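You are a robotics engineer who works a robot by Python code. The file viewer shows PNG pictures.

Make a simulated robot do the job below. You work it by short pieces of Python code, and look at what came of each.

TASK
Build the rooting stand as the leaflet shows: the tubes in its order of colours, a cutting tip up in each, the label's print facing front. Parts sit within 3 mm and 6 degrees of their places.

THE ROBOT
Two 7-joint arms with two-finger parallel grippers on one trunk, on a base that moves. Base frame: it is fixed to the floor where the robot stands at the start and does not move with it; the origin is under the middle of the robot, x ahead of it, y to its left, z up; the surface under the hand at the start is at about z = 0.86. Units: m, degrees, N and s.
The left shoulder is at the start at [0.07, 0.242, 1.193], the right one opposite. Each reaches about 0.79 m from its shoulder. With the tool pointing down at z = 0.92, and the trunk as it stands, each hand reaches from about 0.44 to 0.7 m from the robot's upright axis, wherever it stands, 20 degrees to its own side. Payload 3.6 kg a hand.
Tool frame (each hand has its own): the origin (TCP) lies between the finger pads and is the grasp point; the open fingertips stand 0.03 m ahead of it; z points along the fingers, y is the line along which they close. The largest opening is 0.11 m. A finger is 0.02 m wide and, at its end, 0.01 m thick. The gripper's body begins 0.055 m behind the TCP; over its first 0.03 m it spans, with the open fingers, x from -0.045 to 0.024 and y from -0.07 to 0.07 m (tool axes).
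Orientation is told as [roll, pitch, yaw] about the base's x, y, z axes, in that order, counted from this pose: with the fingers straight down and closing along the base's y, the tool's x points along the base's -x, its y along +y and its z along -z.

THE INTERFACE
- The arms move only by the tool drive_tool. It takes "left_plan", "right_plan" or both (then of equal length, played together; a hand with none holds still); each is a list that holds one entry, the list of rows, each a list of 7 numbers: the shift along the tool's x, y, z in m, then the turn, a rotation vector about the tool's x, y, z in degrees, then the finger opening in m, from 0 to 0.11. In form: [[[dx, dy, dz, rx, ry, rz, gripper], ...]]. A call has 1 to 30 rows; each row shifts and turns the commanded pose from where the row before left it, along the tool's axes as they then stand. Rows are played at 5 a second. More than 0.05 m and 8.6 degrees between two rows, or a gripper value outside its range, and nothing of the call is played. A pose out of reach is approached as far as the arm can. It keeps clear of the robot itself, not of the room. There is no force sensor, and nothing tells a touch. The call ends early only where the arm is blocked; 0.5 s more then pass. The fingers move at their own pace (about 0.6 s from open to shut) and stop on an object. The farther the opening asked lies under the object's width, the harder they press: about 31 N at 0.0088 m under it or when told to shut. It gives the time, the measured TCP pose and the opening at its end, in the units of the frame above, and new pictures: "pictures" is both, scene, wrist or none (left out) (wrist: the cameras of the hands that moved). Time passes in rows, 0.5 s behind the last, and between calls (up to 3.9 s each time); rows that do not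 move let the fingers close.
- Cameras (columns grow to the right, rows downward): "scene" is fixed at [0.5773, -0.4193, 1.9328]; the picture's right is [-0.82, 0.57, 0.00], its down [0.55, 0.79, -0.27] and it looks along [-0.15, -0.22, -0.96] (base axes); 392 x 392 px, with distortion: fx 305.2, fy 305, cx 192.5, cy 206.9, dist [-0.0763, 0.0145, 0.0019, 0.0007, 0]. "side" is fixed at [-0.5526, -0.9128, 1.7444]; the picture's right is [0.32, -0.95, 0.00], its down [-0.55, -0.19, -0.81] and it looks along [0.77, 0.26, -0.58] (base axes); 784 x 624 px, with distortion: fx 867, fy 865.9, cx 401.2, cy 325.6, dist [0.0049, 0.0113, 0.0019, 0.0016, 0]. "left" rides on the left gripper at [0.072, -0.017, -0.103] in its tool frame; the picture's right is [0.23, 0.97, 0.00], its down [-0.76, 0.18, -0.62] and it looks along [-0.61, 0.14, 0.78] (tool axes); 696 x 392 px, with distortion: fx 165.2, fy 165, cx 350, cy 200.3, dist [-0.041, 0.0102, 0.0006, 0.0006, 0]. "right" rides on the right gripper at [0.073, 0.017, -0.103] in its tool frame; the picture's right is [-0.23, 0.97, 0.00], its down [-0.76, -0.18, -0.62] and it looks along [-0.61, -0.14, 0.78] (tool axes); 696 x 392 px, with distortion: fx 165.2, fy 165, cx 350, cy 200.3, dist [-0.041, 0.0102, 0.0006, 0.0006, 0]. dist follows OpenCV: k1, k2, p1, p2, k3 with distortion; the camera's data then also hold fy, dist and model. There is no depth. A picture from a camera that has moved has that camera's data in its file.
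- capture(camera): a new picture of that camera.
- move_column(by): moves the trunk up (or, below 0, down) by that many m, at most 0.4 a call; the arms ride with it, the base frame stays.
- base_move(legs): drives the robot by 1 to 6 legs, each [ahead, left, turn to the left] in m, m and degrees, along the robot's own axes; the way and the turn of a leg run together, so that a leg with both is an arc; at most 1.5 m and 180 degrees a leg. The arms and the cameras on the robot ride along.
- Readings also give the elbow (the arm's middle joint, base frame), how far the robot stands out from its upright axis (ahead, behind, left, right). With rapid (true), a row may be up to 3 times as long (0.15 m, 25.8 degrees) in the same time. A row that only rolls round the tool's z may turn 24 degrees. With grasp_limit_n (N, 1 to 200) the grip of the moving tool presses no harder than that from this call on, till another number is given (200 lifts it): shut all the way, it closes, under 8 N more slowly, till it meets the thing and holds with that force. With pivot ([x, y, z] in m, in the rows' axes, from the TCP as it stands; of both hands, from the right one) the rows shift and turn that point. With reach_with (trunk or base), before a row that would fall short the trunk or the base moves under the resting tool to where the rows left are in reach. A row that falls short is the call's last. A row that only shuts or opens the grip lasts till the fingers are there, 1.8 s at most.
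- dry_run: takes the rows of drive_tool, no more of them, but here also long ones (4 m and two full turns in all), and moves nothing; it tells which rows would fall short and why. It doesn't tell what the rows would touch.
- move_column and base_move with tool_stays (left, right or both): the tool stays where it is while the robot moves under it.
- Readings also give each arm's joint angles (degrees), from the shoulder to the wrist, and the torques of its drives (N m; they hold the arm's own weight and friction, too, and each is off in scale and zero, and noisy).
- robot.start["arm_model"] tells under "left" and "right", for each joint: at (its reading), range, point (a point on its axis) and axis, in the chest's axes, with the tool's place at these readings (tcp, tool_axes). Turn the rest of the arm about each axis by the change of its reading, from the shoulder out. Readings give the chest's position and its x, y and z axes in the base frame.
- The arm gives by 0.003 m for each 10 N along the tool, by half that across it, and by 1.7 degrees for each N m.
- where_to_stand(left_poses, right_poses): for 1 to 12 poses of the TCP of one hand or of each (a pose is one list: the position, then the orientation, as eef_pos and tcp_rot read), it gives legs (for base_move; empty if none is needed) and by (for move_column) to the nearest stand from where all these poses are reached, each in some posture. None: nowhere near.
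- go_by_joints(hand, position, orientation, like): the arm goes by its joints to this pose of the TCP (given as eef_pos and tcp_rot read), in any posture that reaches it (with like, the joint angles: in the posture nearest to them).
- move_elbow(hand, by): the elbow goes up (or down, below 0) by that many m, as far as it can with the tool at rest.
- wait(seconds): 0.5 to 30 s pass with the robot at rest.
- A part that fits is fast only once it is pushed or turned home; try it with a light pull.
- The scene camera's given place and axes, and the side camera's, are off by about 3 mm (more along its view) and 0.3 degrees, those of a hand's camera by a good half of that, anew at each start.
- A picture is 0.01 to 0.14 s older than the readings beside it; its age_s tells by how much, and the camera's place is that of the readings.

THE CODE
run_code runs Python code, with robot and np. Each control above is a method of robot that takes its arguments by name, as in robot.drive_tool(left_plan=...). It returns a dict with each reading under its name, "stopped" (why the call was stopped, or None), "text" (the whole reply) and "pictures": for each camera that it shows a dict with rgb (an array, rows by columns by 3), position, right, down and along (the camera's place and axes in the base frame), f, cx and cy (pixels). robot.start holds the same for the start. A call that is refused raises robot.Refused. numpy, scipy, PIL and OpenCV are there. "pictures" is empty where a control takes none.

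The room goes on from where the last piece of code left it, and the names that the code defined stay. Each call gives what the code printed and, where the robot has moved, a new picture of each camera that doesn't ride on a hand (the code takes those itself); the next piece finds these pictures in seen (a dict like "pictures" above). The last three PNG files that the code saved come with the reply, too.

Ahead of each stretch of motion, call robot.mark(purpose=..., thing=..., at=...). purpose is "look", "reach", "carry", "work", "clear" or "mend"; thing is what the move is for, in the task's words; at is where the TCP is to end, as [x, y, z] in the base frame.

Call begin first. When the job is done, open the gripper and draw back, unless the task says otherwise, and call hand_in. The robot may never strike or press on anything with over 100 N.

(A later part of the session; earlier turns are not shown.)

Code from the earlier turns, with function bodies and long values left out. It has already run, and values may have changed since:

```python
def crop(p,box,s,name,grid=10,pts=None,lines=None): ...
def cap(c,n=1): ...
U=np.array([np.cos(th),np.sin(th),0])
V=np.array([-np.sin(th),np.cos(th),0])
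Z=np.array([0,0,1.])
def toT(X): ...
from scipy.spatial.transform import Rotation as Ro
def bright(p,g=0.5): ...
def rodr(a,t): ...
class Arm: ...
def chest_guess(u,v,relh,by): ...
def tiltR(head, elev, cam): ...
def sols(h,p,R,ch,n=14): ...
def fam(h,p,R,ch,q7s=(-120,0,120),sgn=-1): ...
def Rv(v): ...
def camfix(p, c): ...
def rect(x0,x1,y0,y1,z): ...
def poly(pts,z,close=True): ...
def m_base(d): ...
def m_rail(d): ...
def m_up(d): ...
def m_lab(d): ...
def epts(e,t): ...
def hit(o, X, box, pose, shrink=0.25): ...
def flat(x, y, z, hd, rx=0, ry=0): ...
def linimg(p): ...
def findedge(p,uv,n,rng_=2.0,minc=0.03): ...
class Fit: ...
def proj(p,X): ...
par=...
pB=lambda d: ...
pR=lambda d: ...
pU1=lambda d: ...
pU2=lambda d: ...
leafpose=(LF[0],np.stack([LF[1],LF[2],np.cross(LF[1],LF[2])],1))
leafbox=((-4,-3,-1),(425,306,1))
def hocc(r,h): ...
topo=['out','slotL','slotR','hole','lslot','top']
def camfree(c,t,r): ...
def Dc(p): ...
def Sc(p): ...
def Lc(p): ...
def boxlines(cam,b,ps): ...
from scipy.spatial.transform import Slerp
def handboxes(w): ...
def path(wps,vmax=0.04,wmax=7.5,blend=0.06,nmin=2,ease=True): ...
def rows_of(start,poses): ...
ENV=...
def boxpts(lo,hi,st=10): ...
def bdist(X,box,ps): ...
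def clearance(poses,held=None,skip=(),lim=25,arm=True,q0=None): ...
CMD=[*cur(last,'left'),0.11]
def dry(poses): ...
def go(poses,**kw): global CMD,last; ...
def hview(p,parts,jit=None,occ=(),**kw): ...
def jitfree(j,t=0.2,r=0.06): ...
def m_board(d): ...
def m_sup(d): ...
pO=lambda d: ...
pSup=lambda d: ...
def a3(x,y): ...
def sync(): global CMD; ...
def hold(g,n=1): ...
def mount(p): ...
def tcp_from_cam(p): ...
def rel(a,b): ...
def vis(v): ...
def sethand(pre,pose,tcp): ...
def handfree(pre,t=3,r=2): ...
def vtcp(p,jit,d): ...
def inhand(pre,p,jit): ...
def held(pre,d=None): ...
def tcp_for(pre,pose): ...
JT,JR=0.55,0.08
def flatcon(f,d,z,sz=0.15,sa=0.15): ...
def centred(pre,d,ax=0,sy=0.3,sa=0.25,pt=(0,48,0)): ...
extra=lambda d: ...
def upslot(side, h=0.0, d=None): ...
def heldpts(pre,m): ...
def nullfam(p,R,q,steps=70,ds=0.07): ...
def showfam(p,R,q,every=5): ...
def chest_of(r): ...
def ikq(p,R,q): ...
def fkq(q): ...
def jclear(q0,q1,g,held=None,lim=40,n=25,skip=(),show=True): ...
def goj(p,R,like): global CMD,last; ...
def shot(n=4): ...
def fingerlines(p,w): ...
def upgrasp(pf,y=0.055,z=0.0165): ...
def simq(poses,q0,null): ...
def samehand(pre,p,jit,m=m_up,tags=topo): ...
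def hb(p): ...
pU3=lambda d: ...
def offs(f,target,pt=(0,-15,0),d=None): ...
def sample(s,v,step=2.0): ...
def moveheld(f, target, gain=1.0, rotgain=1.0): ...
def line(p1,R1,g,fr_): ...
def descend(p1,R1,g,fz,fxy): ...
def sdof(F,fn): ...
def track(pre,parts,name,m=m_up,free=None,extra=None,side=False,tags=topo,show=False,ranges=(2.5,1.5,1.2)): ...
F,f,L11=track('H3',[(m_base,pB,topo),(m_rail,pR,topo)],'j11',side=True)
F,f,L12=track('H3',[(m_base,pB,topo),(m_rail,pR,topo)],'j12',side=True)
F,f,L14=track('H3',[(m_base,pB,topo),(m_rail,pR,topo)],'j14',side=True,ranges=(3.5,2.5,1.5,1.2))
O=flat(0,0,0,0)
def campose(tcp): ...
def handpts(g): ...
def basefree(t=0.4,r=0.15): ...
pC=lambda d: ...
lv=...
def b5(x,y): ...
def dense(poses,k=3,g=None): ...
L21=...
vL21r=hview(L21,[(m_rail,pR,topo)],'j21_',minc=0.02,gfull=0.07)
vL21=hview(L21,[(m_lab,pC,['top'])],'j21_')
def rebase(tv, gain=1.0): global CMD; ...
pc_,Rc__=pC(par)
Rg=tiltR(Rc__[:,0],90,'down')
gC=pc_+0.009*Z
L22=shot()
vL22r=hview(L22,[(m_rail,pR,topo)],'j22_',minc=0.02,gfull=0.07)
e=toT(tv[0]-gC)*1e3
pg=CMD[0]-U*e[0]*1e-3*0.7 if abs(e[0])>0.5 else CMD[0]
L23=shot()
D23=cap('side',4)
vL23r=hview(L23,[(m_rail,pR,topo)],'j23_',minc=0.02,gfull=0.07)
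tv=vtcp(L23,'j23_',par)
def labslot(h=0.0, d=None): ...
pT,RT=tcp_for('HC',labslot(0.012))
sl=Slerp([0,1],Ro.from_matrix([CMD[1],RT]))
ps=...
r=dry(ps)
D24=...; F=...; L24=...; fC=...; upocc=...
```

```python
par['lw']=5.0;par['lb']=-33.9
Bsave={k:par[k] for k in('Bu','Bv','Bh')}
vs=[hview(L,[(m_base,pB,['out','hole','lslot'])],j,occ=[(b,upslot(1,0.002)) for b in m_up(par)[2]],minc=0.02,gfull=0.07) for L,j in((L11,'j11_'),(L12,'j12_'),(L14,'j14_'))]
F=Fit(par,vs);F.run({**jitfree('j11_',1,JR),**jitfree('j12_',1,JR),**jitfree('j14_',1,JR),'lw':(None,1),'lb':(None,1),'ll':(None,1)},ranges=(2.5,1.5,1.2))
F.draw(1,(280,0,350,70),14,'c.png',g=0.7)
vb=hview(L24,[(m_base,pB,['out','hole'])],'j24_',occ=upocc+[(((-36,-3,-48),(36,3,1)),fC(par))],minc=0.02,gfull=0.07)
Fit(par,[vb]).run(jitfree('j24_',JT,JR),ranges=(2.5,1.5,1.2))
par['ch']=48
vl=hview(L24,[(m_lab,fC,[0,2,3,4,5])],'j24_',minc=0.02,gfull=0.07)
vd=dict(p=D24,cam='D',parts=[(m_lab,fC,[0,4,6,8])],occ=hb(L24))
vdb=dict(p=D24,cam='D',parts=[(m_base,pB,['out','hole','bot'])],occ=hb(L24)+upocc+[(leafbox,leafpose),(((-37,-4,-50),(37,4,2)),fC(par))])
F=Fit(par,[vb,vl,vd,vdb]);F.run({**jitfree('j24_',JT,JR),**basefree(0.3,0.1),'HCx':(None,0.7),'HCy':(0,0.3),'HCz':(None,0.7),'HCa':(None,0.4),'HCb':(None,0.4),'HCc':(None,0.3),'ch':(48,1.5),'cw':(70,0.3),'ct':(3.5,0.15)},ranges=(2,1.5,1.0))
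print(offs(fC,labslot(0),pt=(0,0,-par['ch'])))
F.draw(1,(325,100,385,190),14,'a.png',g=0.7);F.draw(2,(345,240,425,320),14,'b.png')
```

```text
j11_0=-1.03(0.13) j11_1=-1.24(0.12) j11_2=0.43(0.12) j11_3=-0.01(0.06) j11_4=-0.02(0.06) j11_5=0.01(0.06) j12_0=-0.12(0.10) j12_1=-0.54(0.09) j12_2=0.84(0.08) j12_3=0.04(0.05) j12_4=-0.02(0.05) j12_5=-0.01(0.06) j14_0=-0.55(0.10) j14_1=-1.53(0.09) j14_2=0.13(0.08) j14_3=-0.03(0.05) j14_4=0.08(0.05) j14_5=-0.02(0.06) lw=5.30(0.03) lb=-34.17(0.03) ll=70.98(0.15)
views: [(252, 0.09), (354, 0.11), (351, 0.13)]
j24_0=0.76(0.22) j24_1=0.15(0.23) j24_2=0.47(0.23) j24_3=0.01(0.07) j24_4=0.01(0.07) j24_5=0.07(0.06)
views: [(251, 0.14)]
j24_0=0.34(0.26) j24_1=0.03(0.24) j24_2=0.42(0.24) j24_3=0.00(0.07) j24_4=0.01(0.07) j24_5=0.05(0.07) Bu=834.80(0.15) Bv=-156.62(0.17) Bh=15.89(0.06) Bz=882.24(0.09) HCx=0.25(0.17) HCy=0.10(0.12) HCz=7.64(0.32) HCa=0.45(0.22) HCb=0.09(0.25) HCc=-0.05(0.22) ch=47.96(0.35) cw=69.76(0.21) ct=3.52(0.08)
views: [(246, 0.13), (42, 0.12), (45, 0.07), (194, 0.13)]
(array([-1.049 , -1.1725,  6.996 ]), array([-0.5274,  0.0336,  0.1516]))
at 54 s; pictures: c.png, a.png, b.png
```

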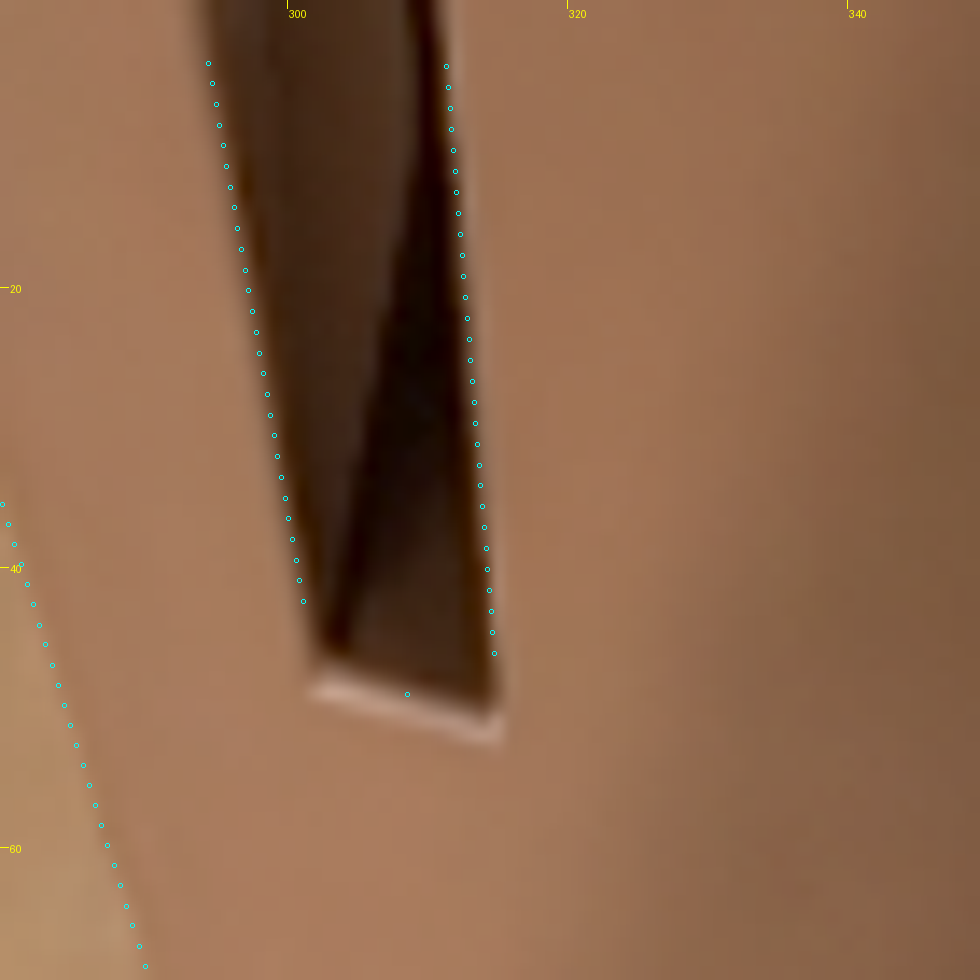

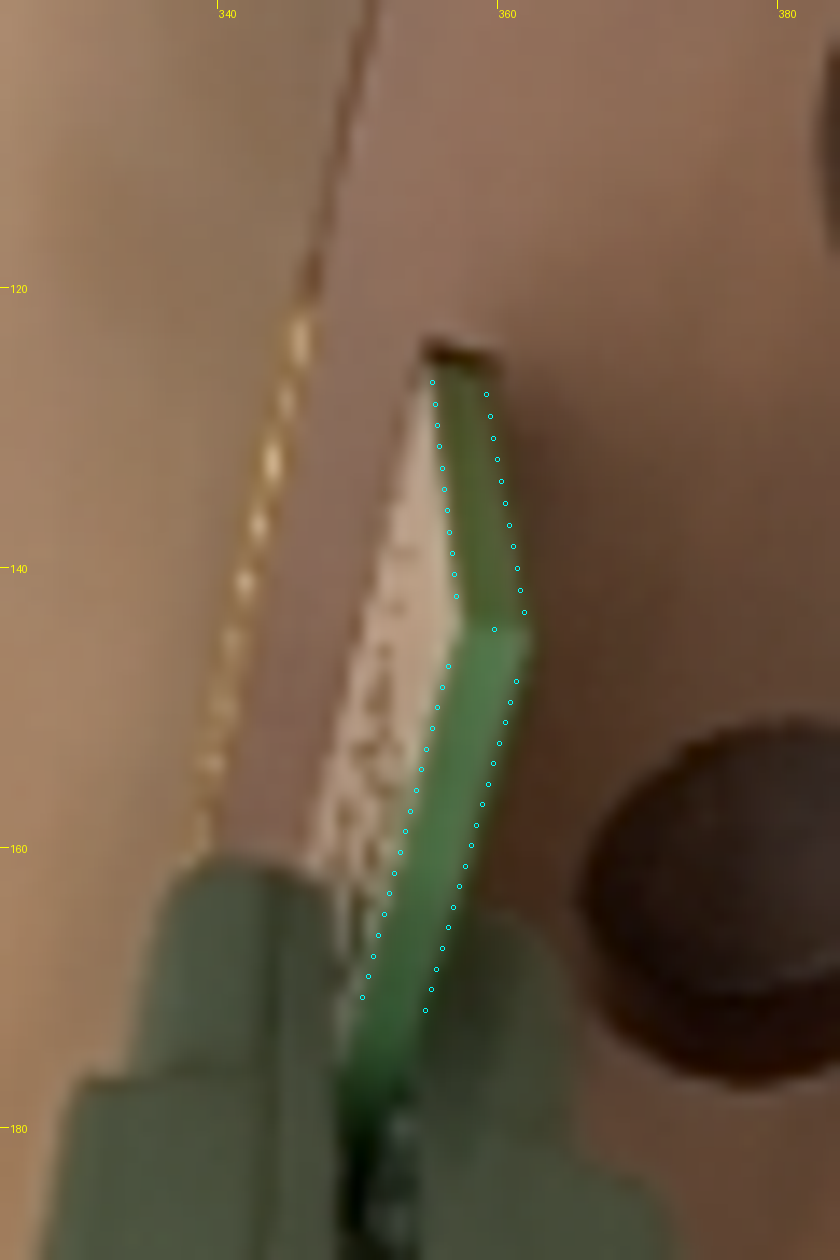

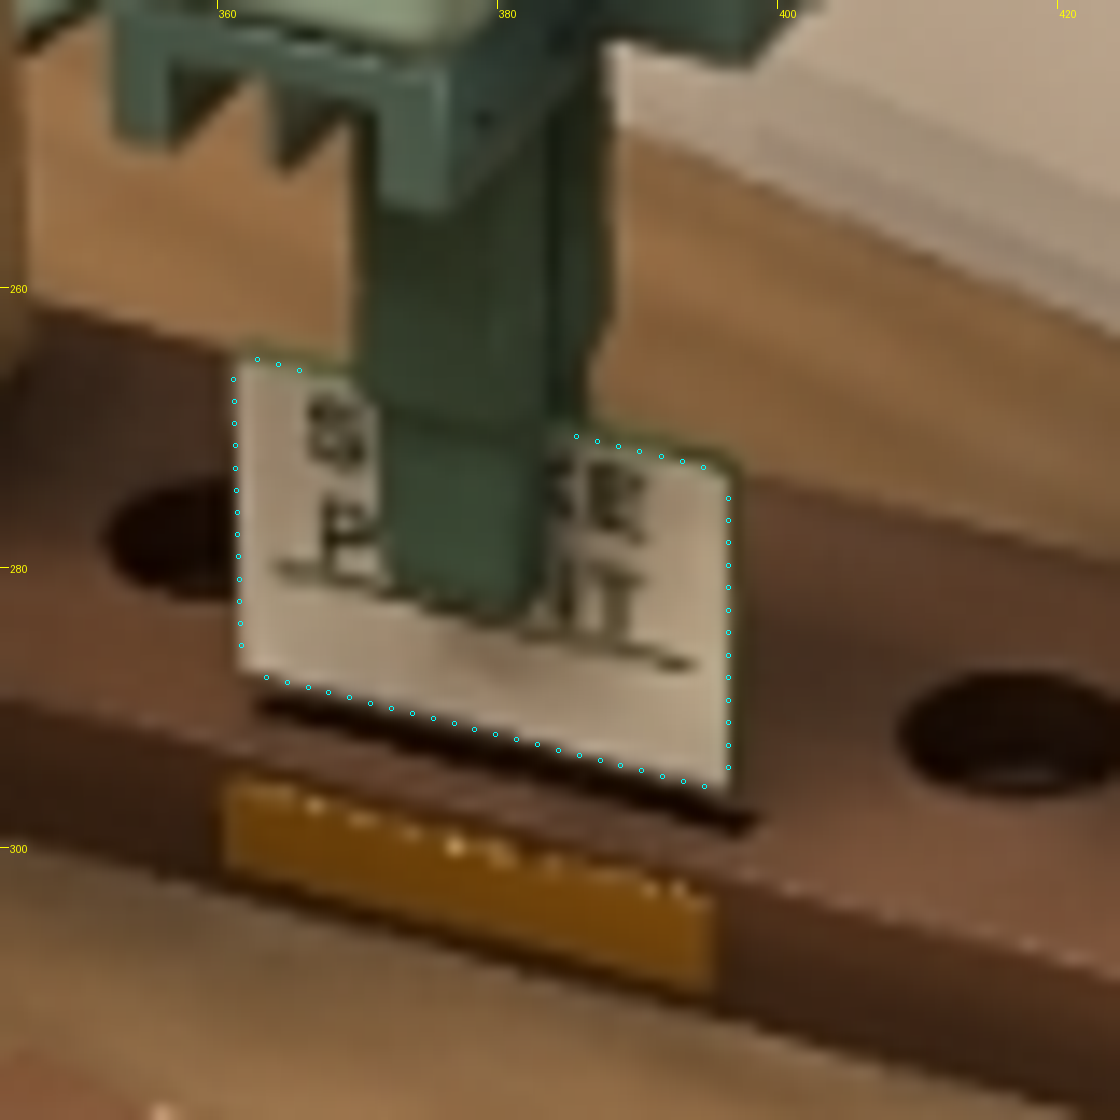

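```python
def labtrack(name):
    p=shot();d=cap('side',4);j=name+'_';f=inhand('HC',p,j)
    vb=hview(p,[(m_base,pB,['out','hole'])],j,occ=upocc+[(((-36,-3,-48),(36,3,1)),f(par))],minc=0.02,gfull=0.07)
    Fit(par,[vb]).run(jitfree(j,JT,JR),ranges=(2.5,1.5,1.2),show=False)
    vd=dict(p=d,cam='D',parts=[(m_lab,f,[0,4,6,8])],occ=hb(p)+[(m_base(par)[2][0],pB(par))])
    vl=hview(p,[(m_lab,f,[0,2,3,4,5])],j,minc=0.02,gfull=0.07,occ=[(m_base(par)[2][0],pB(par))])
    F=Fit(par,[vb,vl,vd]);F.run(jitfree(j,JT,JR),ranges=(1.5,1.0),show=False)
    print([(len(r),round(float(np.median(np.abs(r))),2)) for r in F.res(par,True) if len(r)],offs(f,labslot(0),pt=(0,0,-par['ch'])))
    crop(bright(p,0.7),(325,100,385,190),12,'a.png');crop(d,(345,240,425,320),12,'b.png')
    return F,f
p1,R1=moveheld(fC,labslot(0.002),rotgain=0.6)
go(descend(p1,R1,0.0,(0.4,0.8,1),(0.8,1,1)))
F,f=labtrack('j25')
```

```text
t=54.5 stopped: None | tcpT [ 803.7 -166.3  939.8] err [-0.2  1.  -4. ] [-0.33  0.08  0.32] w 0.0027 q [-35.7, 85.8, 36.2, 68.1, 120.1, -97.8, -8.1] tq [3.51, 18.85, 8.29, 0.39, 0.13, 0.03, 0.0] el [ 0.56 -0.02  1.18] chest z 1.1951
[(252, 0.13), (43, 0.12), (45, 0.08)] (array([0.3938, 0.3339, 3.1652]), array([-0.2854, -0.1606,  0.1366]))
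at 55 s; pictures: scene, side, a.png, b.png
```

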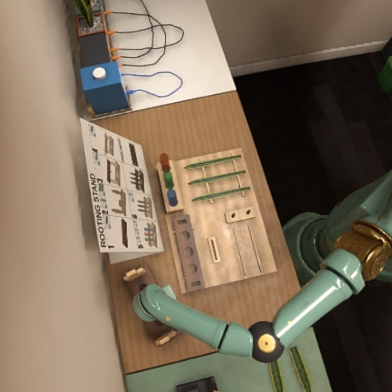

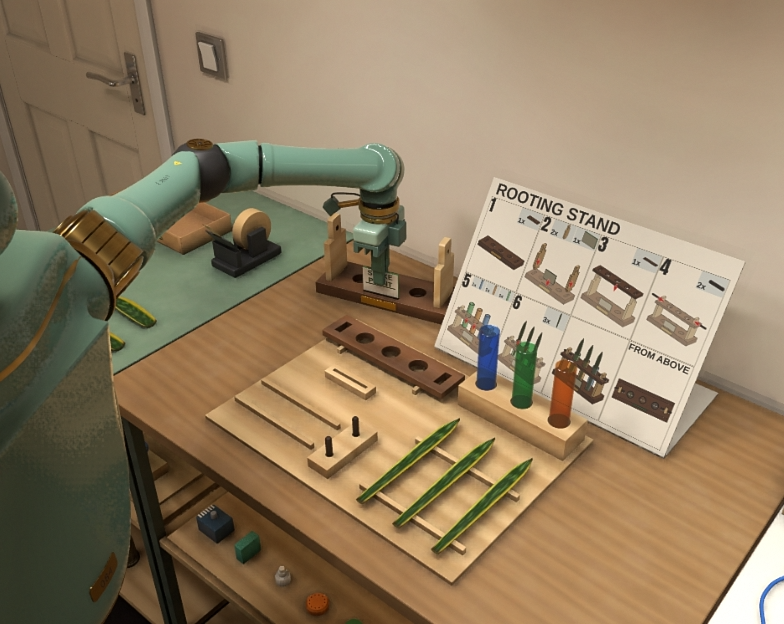

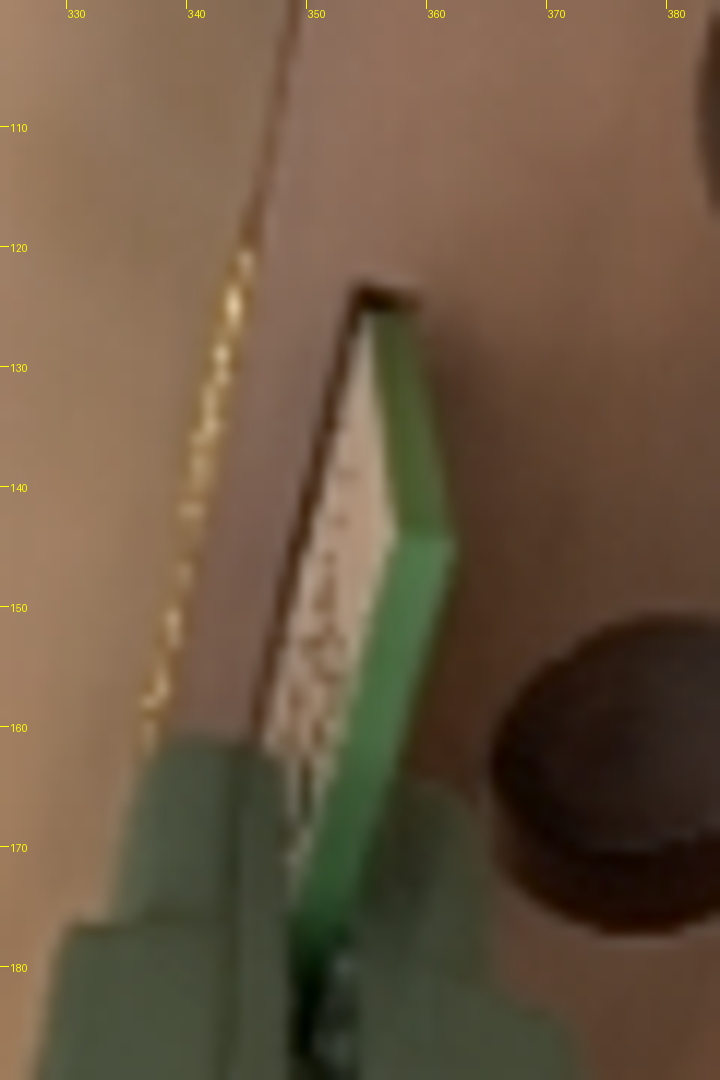

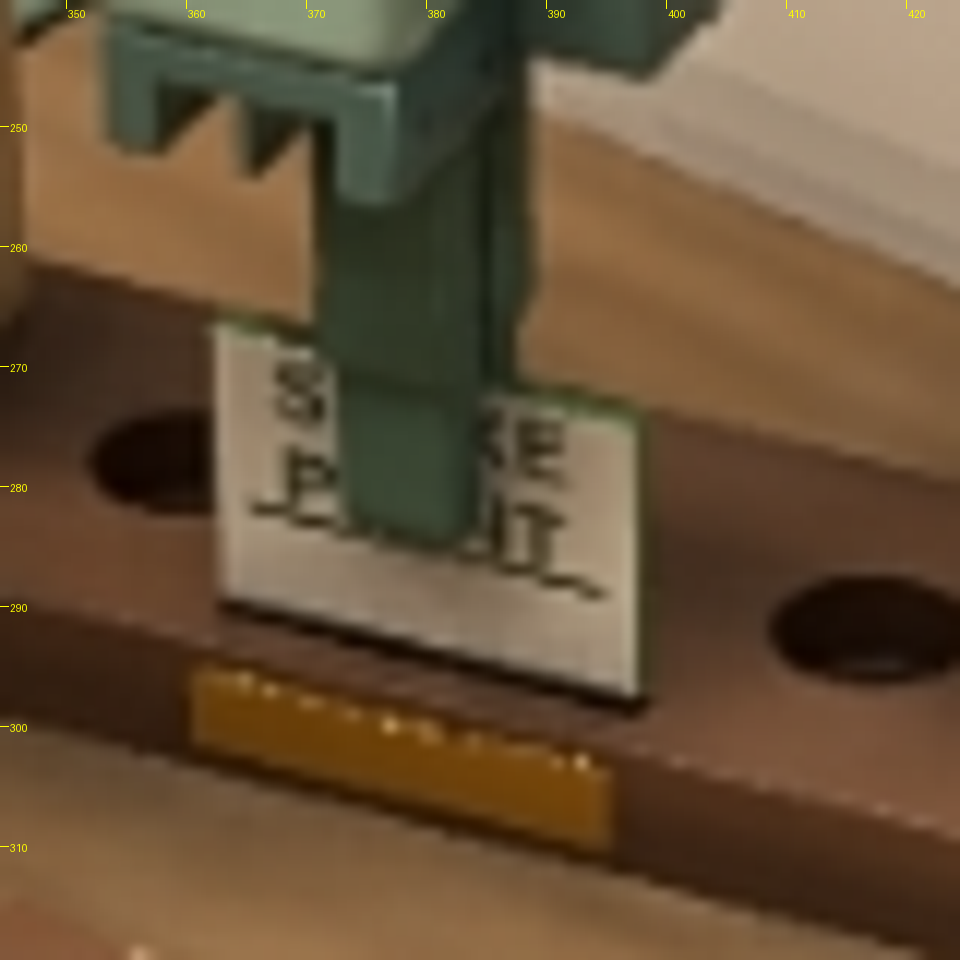

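```python
p1,R1=moveheld(f,labslot(-0.004),rotgain=0.0)
p1[:2]=CMD[0][:2]+(p1-CMD[0])[:2]*0.6
go(descend(p1,R1,0.0,(0.3,0.68,1),(1,1,1)))
F,f=labtrack('j26');o=offs(f,labslot(0),pt=(0,0,-par['ch']))
if o[0][2]<-2.3:
    robot.mark(purpose='work',thing='label',at=list(tcp_for('HC',labslot(-0.011))[0]))
    p1,R1=moveheld(f,labslot(-0.013),rotgain=0.0);p1[:2]=CMD[0][:2]+(p1-CMD[0])[:2]*0.5
    go(descend(p1,R1,0.0,(0.4,0.8,1),(1,1,1)))
    F,f=labtrack('j27')
```

```text
t=55.6 stopped: None | tcpT [ 803.3 -165.3  936.3] err [-0.2  1.9 -0.4] [-0.23  0.1   0.32] w 0.0027 q [-36.2, 86.3, 34.9, 67.9, 120.3, -95.8, -8.9] tq [3.71, 19.19, 8.56, 0.62, 0.19, 0.24, 0.0] el [ 0.56 -0.02  1.17] chest z 1.1951
[(262, 0.15), (42, 0.12), (28, 0.08)] (array([ 0.5045, -0.0842, -3.2766]), array([-0.1923, -0.0878,  0.1405]))
t=56.4 stopped: None | tcpT [ 803.5 -166.8  925.6] err [ 0.   0.3 -1.4] [-0.33  0.08  0.32] w 0.0027 q [-37.0, 87.0, 32.6, 67.4, 120.6, -92.4, -10.6] tq [3.86, 18.36, 8.76, 0.73, 0.09, -0.03, 0.06] el [ 0.56 -0.02  1.18] chest z 1.1951
[(265, 0.11), (40, 0.14), (22, 0.06)] (array([  0.469 ,  -0.1271, -13.3263]), array([-0.2332, -0.1095,  0.1776]))
at 56 s; pictures: scene, side, a.png, b.png
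```

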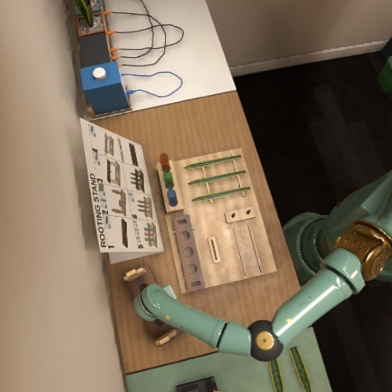

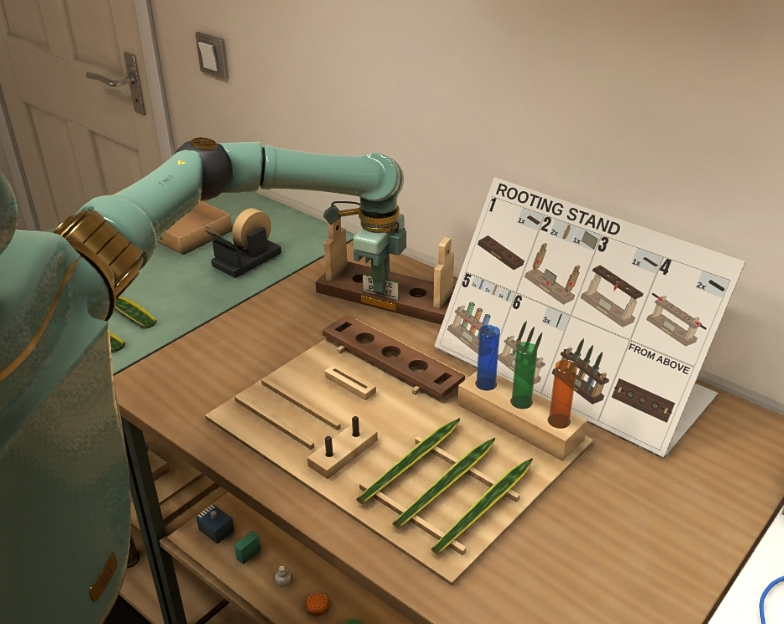

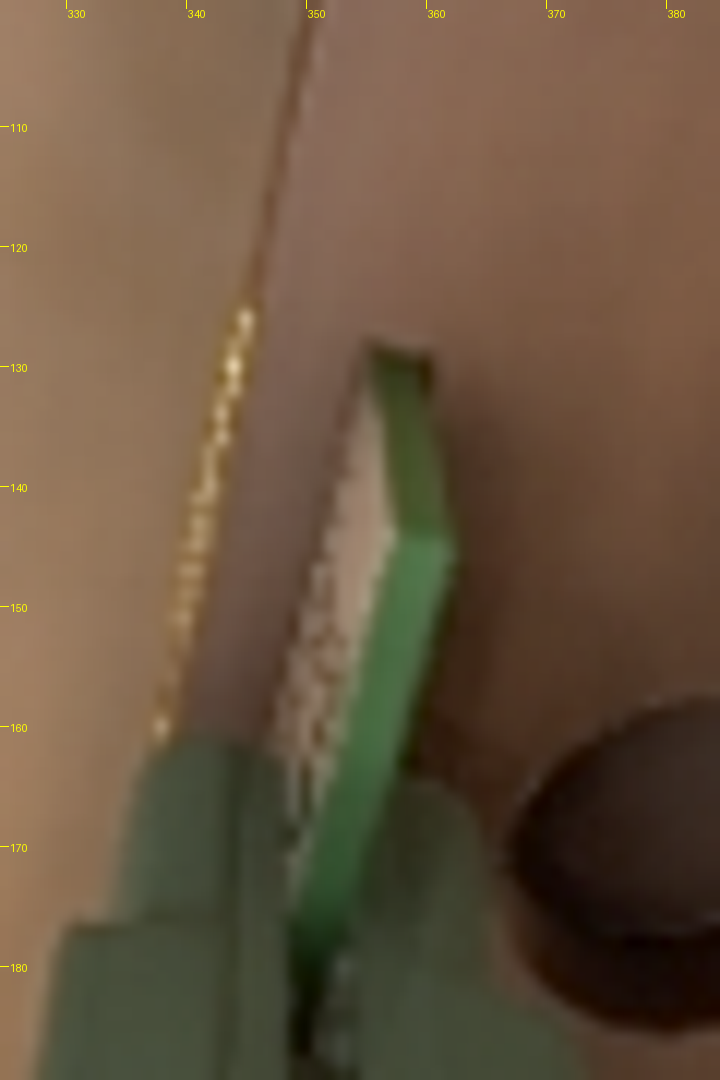

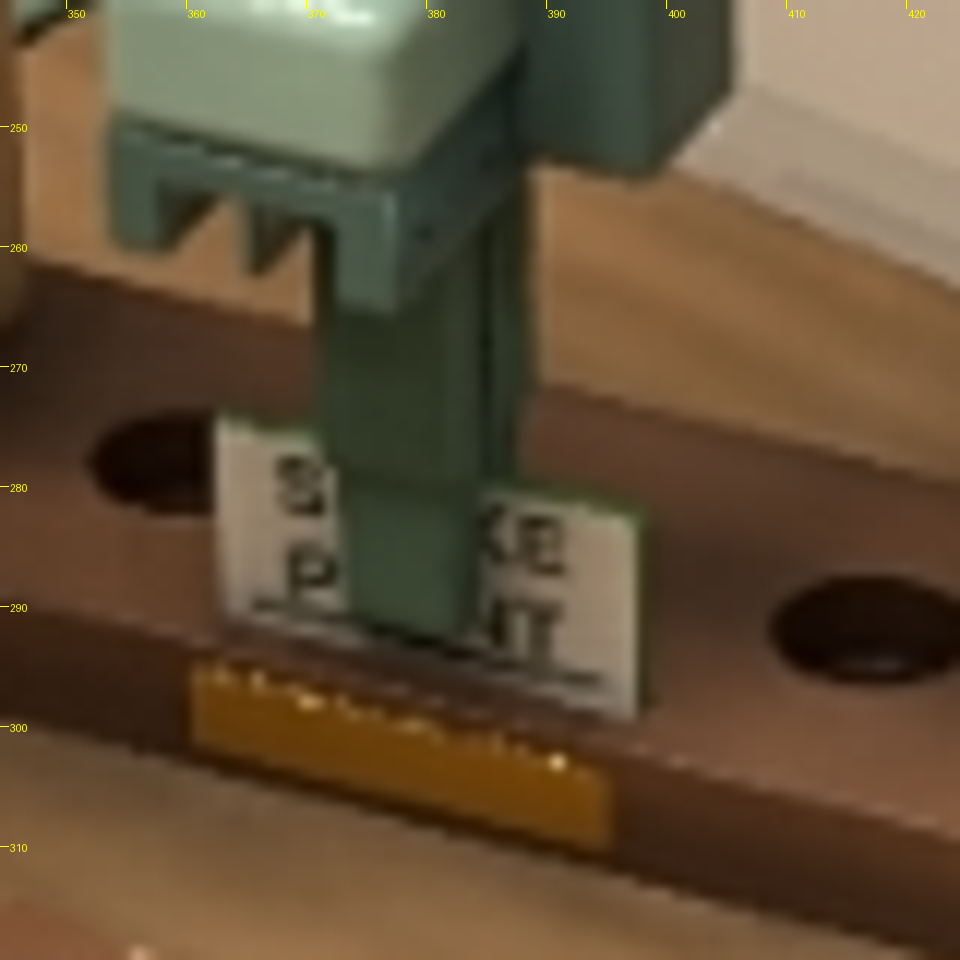

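```python
go(line(CMD[0]-0.004*Z,CMD[1],0.0,(0.6,1)))
F,f=labtrack('j28')
```

```text
t=57.0 stopped: None | tcpT [ 801.7 -165.8  923.8] err [-1.8  1.3  0.8] [-0.15 -0.19  0.32] w 0.0027 q [-37.1, 87.1, 32.2, 67.7, 120.4, -91.7, -10.4] tq [3.15, 17.15, 7.18, 1.61, 0.73, 0.37, 0.04] el [ 0.56 -0.02  1.18] chest z 1.1952
[(271, 0.13), (37, 0.16), (22, 0.06)] (array([  0.4749,  -0.3506, -15.5019]), array([-0.0542, -0.0313,  0.2579]))
at 57 s; pictures: scene, side, a.png, b.png
```

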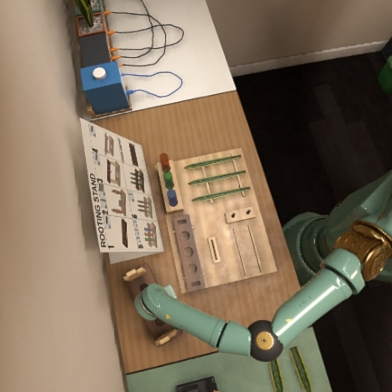

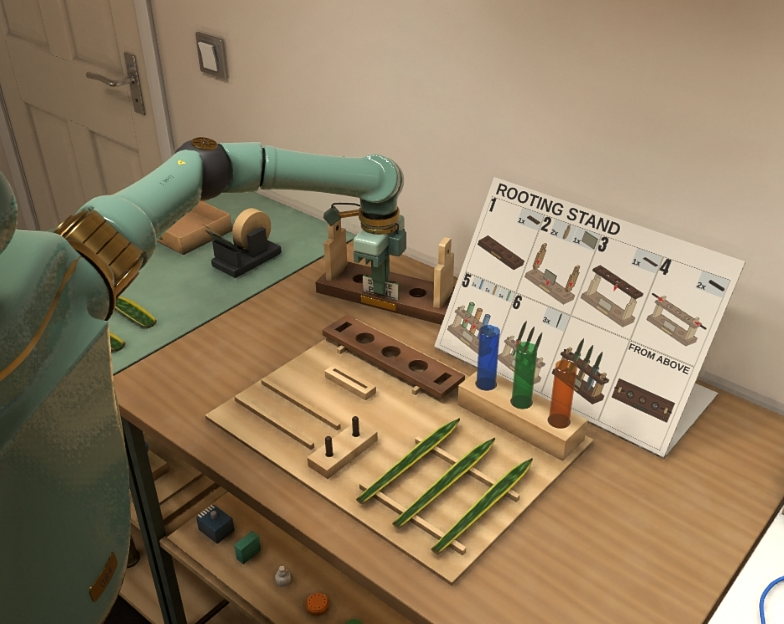

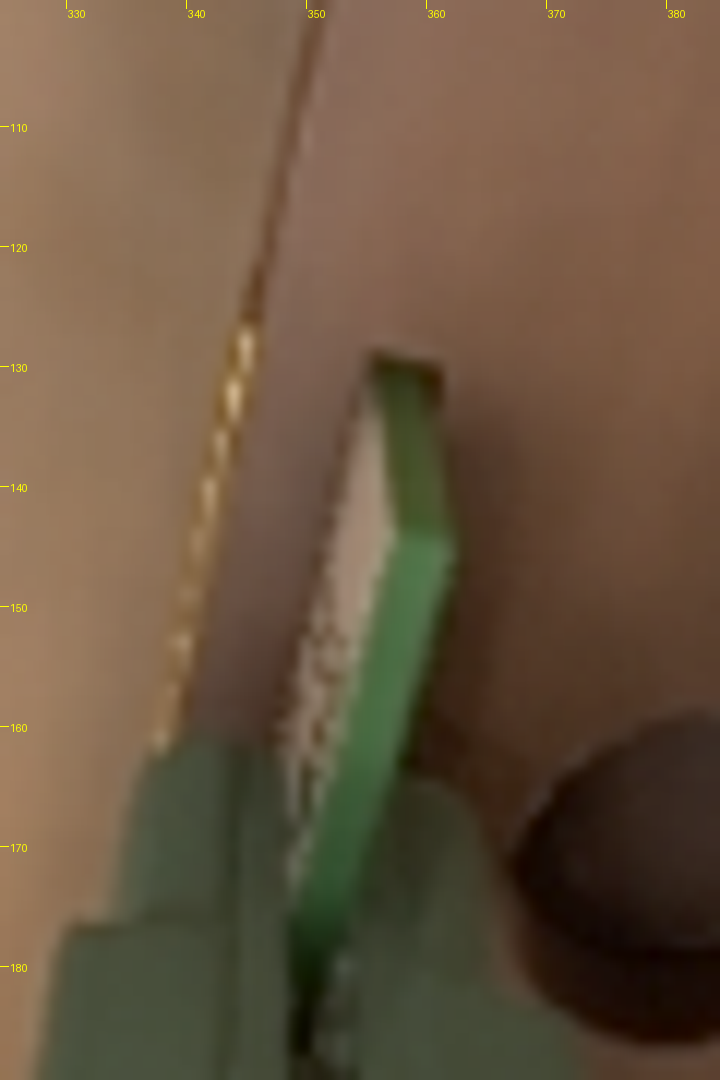

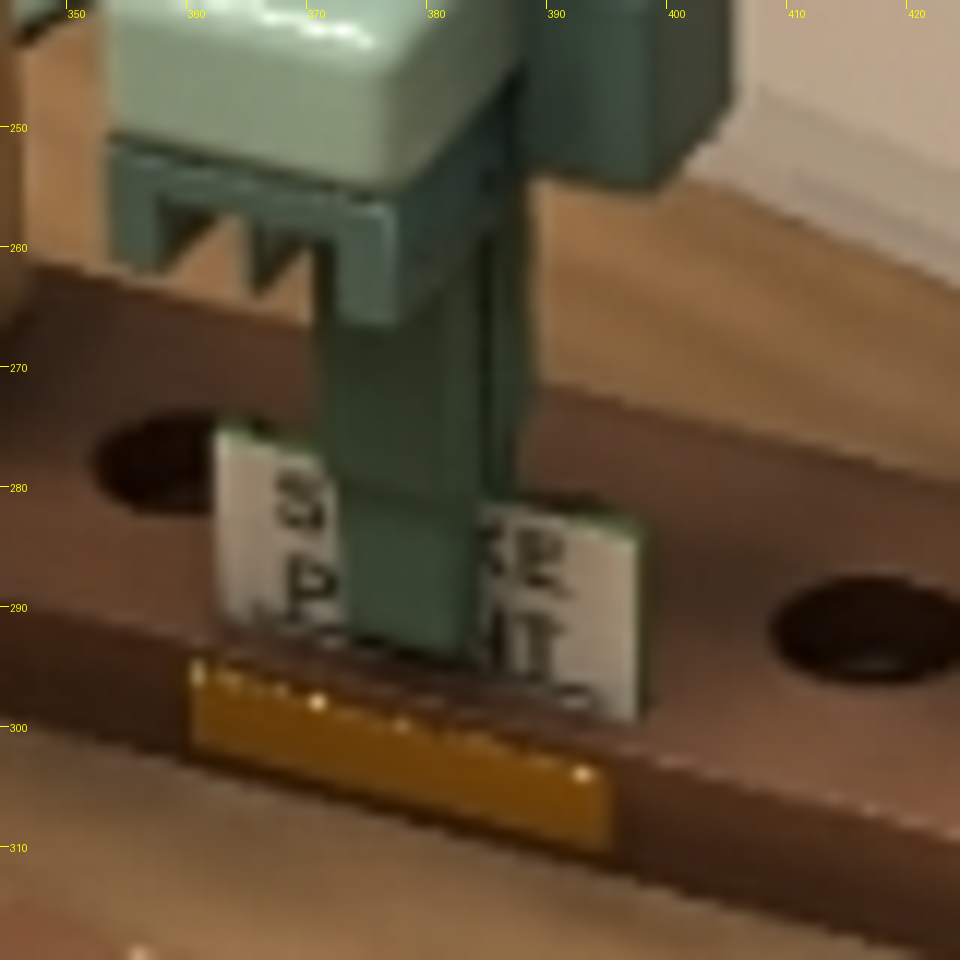

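```python
ENV['label']=(((-35,-2,-48),(35,2,0)),labslot(-0.0157))
pr_,Rr_=pR(par);Rg=tiltR(Rr_[:,0],90,'down');gR=pr_+Rr_@np.array([-0.029,0,0.0115]);pre=gR+0.04*Z
p0=CMD[0]+0.001*Z;Rr=CMD[1];sl=Slerp([0,1],Ro.from_matrix([Rr,Rg]))
rel_=[(p0,Rr,0.02)]
pa=path([(p0,Rr,0.02),(p0+0.045*Z,Rr,0.02),(pre+0.025*Z+0.02*U+0.015*V,sl(0.95).as_matrix(),0.075),(pre,Rg,0.075)],blend=0.02)
pa=[(p,R,0.02 if i<2 else 0.075) for i,(p,R,_) in enumerate(pa)]
clearance(dense(pa),lim=25);r=dry(rel_+pa)
if 'every row' in r['text']:
    robot.mark(purpose='clear',thing='label',at=list(p0+0.045*Z))
    go(rel_)
    robot.mark(purpose='reach',thing='top rail',at=list(gR))
    go(pa)
    L29=shot();D29=cap('side',6)
    vL29=hview(L29,[(m_rail,pR,topo),(m_base,pB,['out','hole'])],'j29_',minc=0.02,gfull=0.07,occ=upocc+[ENV['label'][::1]])
    F=Fit(par,[vL29]);F.run(jitfree('j29_',JT,JR),ranges=(2.5,1.5,1.2));F.draw(0,(230,0,696,250),3,'a.png')
    tv=vtcp(L29,'j29_',par);print('vision tcp err',toT(tv[0]-CMD[0])*1e3,toT(np.degrees(Ro.from_matrix(tv[1]@CMD[1].T).as_rotvec())))
```

```text
rows 24 near: {('fing', 'base'): (16.7, 0), ('fing', 'label'): (6.7, 0), ('fing', 'rail'): (21.7, 23)}
 min margin 36, max err 0.0000, end q [ -19.   80.   24.  103.  115. -108.   13.]
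dry: every row is in reach
t=57.8 stopped: None | tcpT [ 801.7 -166.   922.6] err [-1.8  1.1 -1.4] [-0.15 -0.19  0.32] w 0.02 q [-37.1, 86.9, 32.3, 67.9, 120.1, -91.8, -10.3] tq [4.23, 17.22, 8.3, 0.3, 0.03, 0.02, 0.0] el [ 0.56 -0.02  1.17] chest z 1.1951
t=60.0 stopped: None | tcpT [ 678.2 -271.5  938.6] err [-0.6 -2.1 -1.3] [0.   0.1  0.15] w 0.0753 q [-36.5, 84.7, 36.0, 102.2, 115.0, -99.4, 10.5] tq [4.58, 15.16, 8.85, 1.03, 0.04, 0.01, -0.01] el [ 0.55 -0.02  1.17] chest z 1.1965
j29_0=0.26(0.11) j29_1=-0.35(0.17) j29_2=0.64(0.12) j29_3=0.11(0.05) j29_4=0.09(0.03) j29_5=0.00(0.03)
views: [(681, 0.22)]
vision tcp err [-1.4635 -3.5825 -2.0406] [ 0.1193 -0.0384  0.2604]
at 60 s; pictures: scene, side, a.png
```

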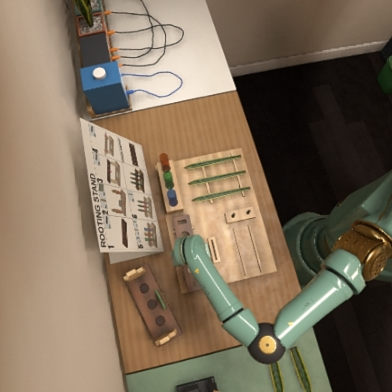

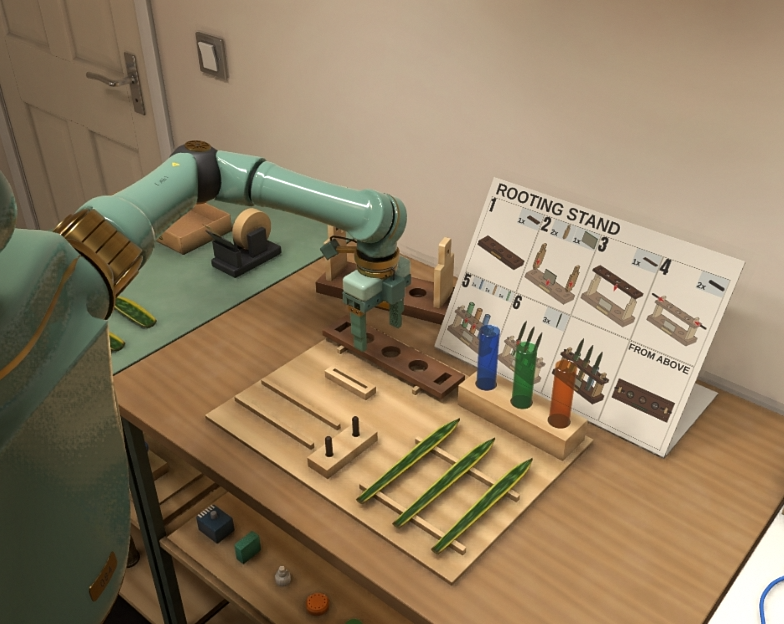

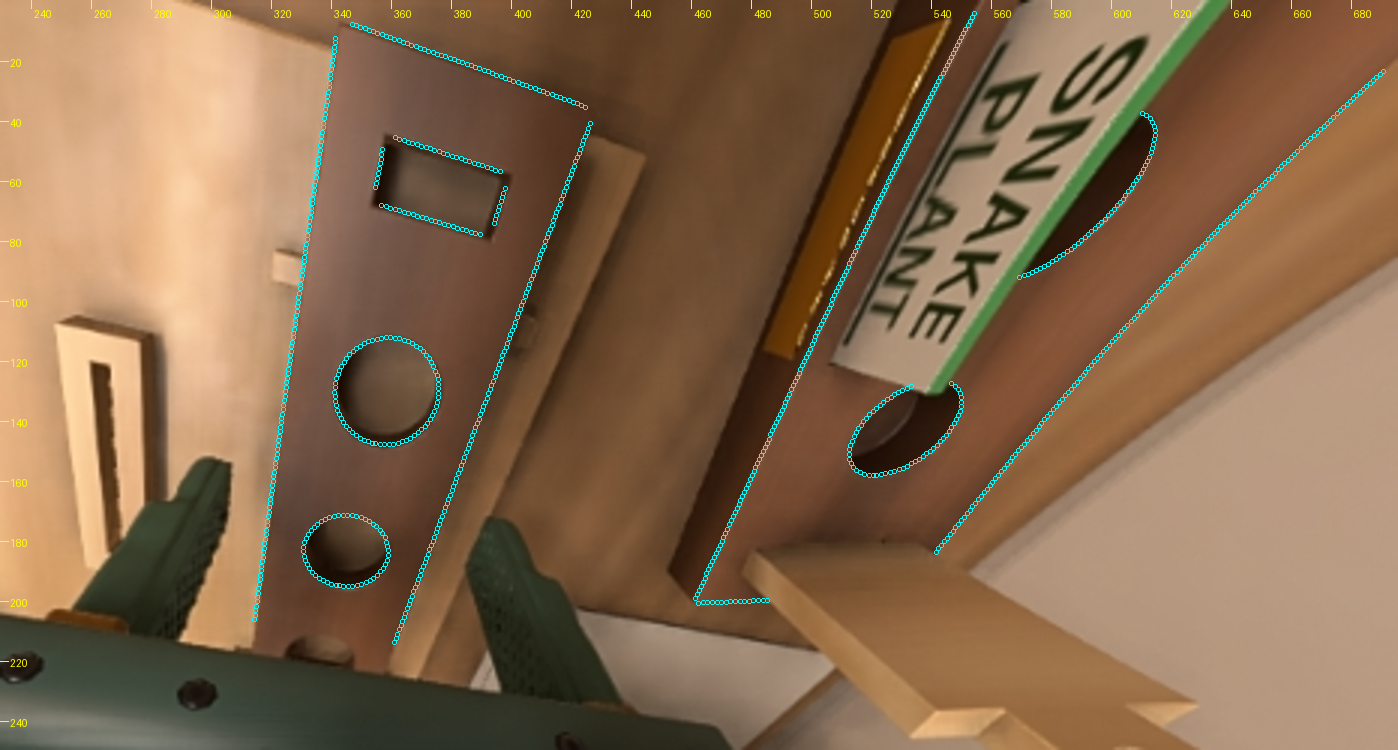

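```python
vr=hview(L29,[(m_rail,pR,topo)],'j29_',minc=0.02,gfull=0.07)
Fit(par,[vr]).run(jitfree('j29_',JT,JR),ranges=(1.5,1.2));tv=vtcp(L29,'j29_',par)
rebase(tv,0.75)
go(descend(gR,Rg,0.075,(0.2,0.55,0.85,1),(0.5,0.9,1,1))+[(gR,Rg,0.0)])
L30=shot();D30=cap('side',6)
sethand('HR',pR(par),L30['ctcp']);fR=inhand('HR',L30,'j30_')
vL30=hview(L30,[(m_rail,fR,topo),(m_base,pB,['out','hole'])],'j30_',minc=0.02,gfull=0.07,occ=upocc+[ENV['label']])
vD30=dict(p=D30,cam='D',parts=[(m_rail,fR,topo)],occ=hb(L30))
F=Fit(par,[vL30,vD30]);F.run({**jitfree('j30_',JT,JR),**handfree('HR')},ranges=(3,2,1.5,1.2),extra=lambda d:flatcon(fR,d,d['Rz'])+centred('HR',d,ax=1,sy=0.4,pt=(-29,0,0)))
F.draw(0,(230,0,696,250),3,'a.png');F.draw(1,(310,300,480,410),7,'b.png')
```

```text
j29_0=0.43(0.21) j29_1=-1.00(0.22) j29_2=1.00(0.13) j29_3=0.03(0.07) j29_4=-0.05(0.06) j29_5=0.05(0.06)
views: [(371, 0.22)]
t=62.1 stopped: None | tcpT [ 679.  -266.6  899.1] err [ 0.2  2.9 -0.8] [-0.1   0.2   0.15] w 0.0593 q [-38.1, 86.1, 29.4, 100.2, 110.3, -88.2, 5.2] tq [4.29, 13.31, 8.81, 1.17, 0.03, 0.04, -0.01] el [ 0.56 -0.02  1.17] chest z 1.1965
j30_0=0.10(0.15) j30_1=0.08(0.19) j30_2=-0.24(0.15) j30_3=0.03(0.05) j30_4=0.10(0.03) j30_5=0.05(0.04) HRx=-31.10(0.03) HRy=-0.44(0.09) HRz=9.95(0.14) HRa=-0.03(0.12) HRb=0.09(0.07) HRc=-0.16(0.05)
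views: [(616, 0.17), (193, 0.12)]
at 62 s; pictures: scene, side, a.png, b.png
```

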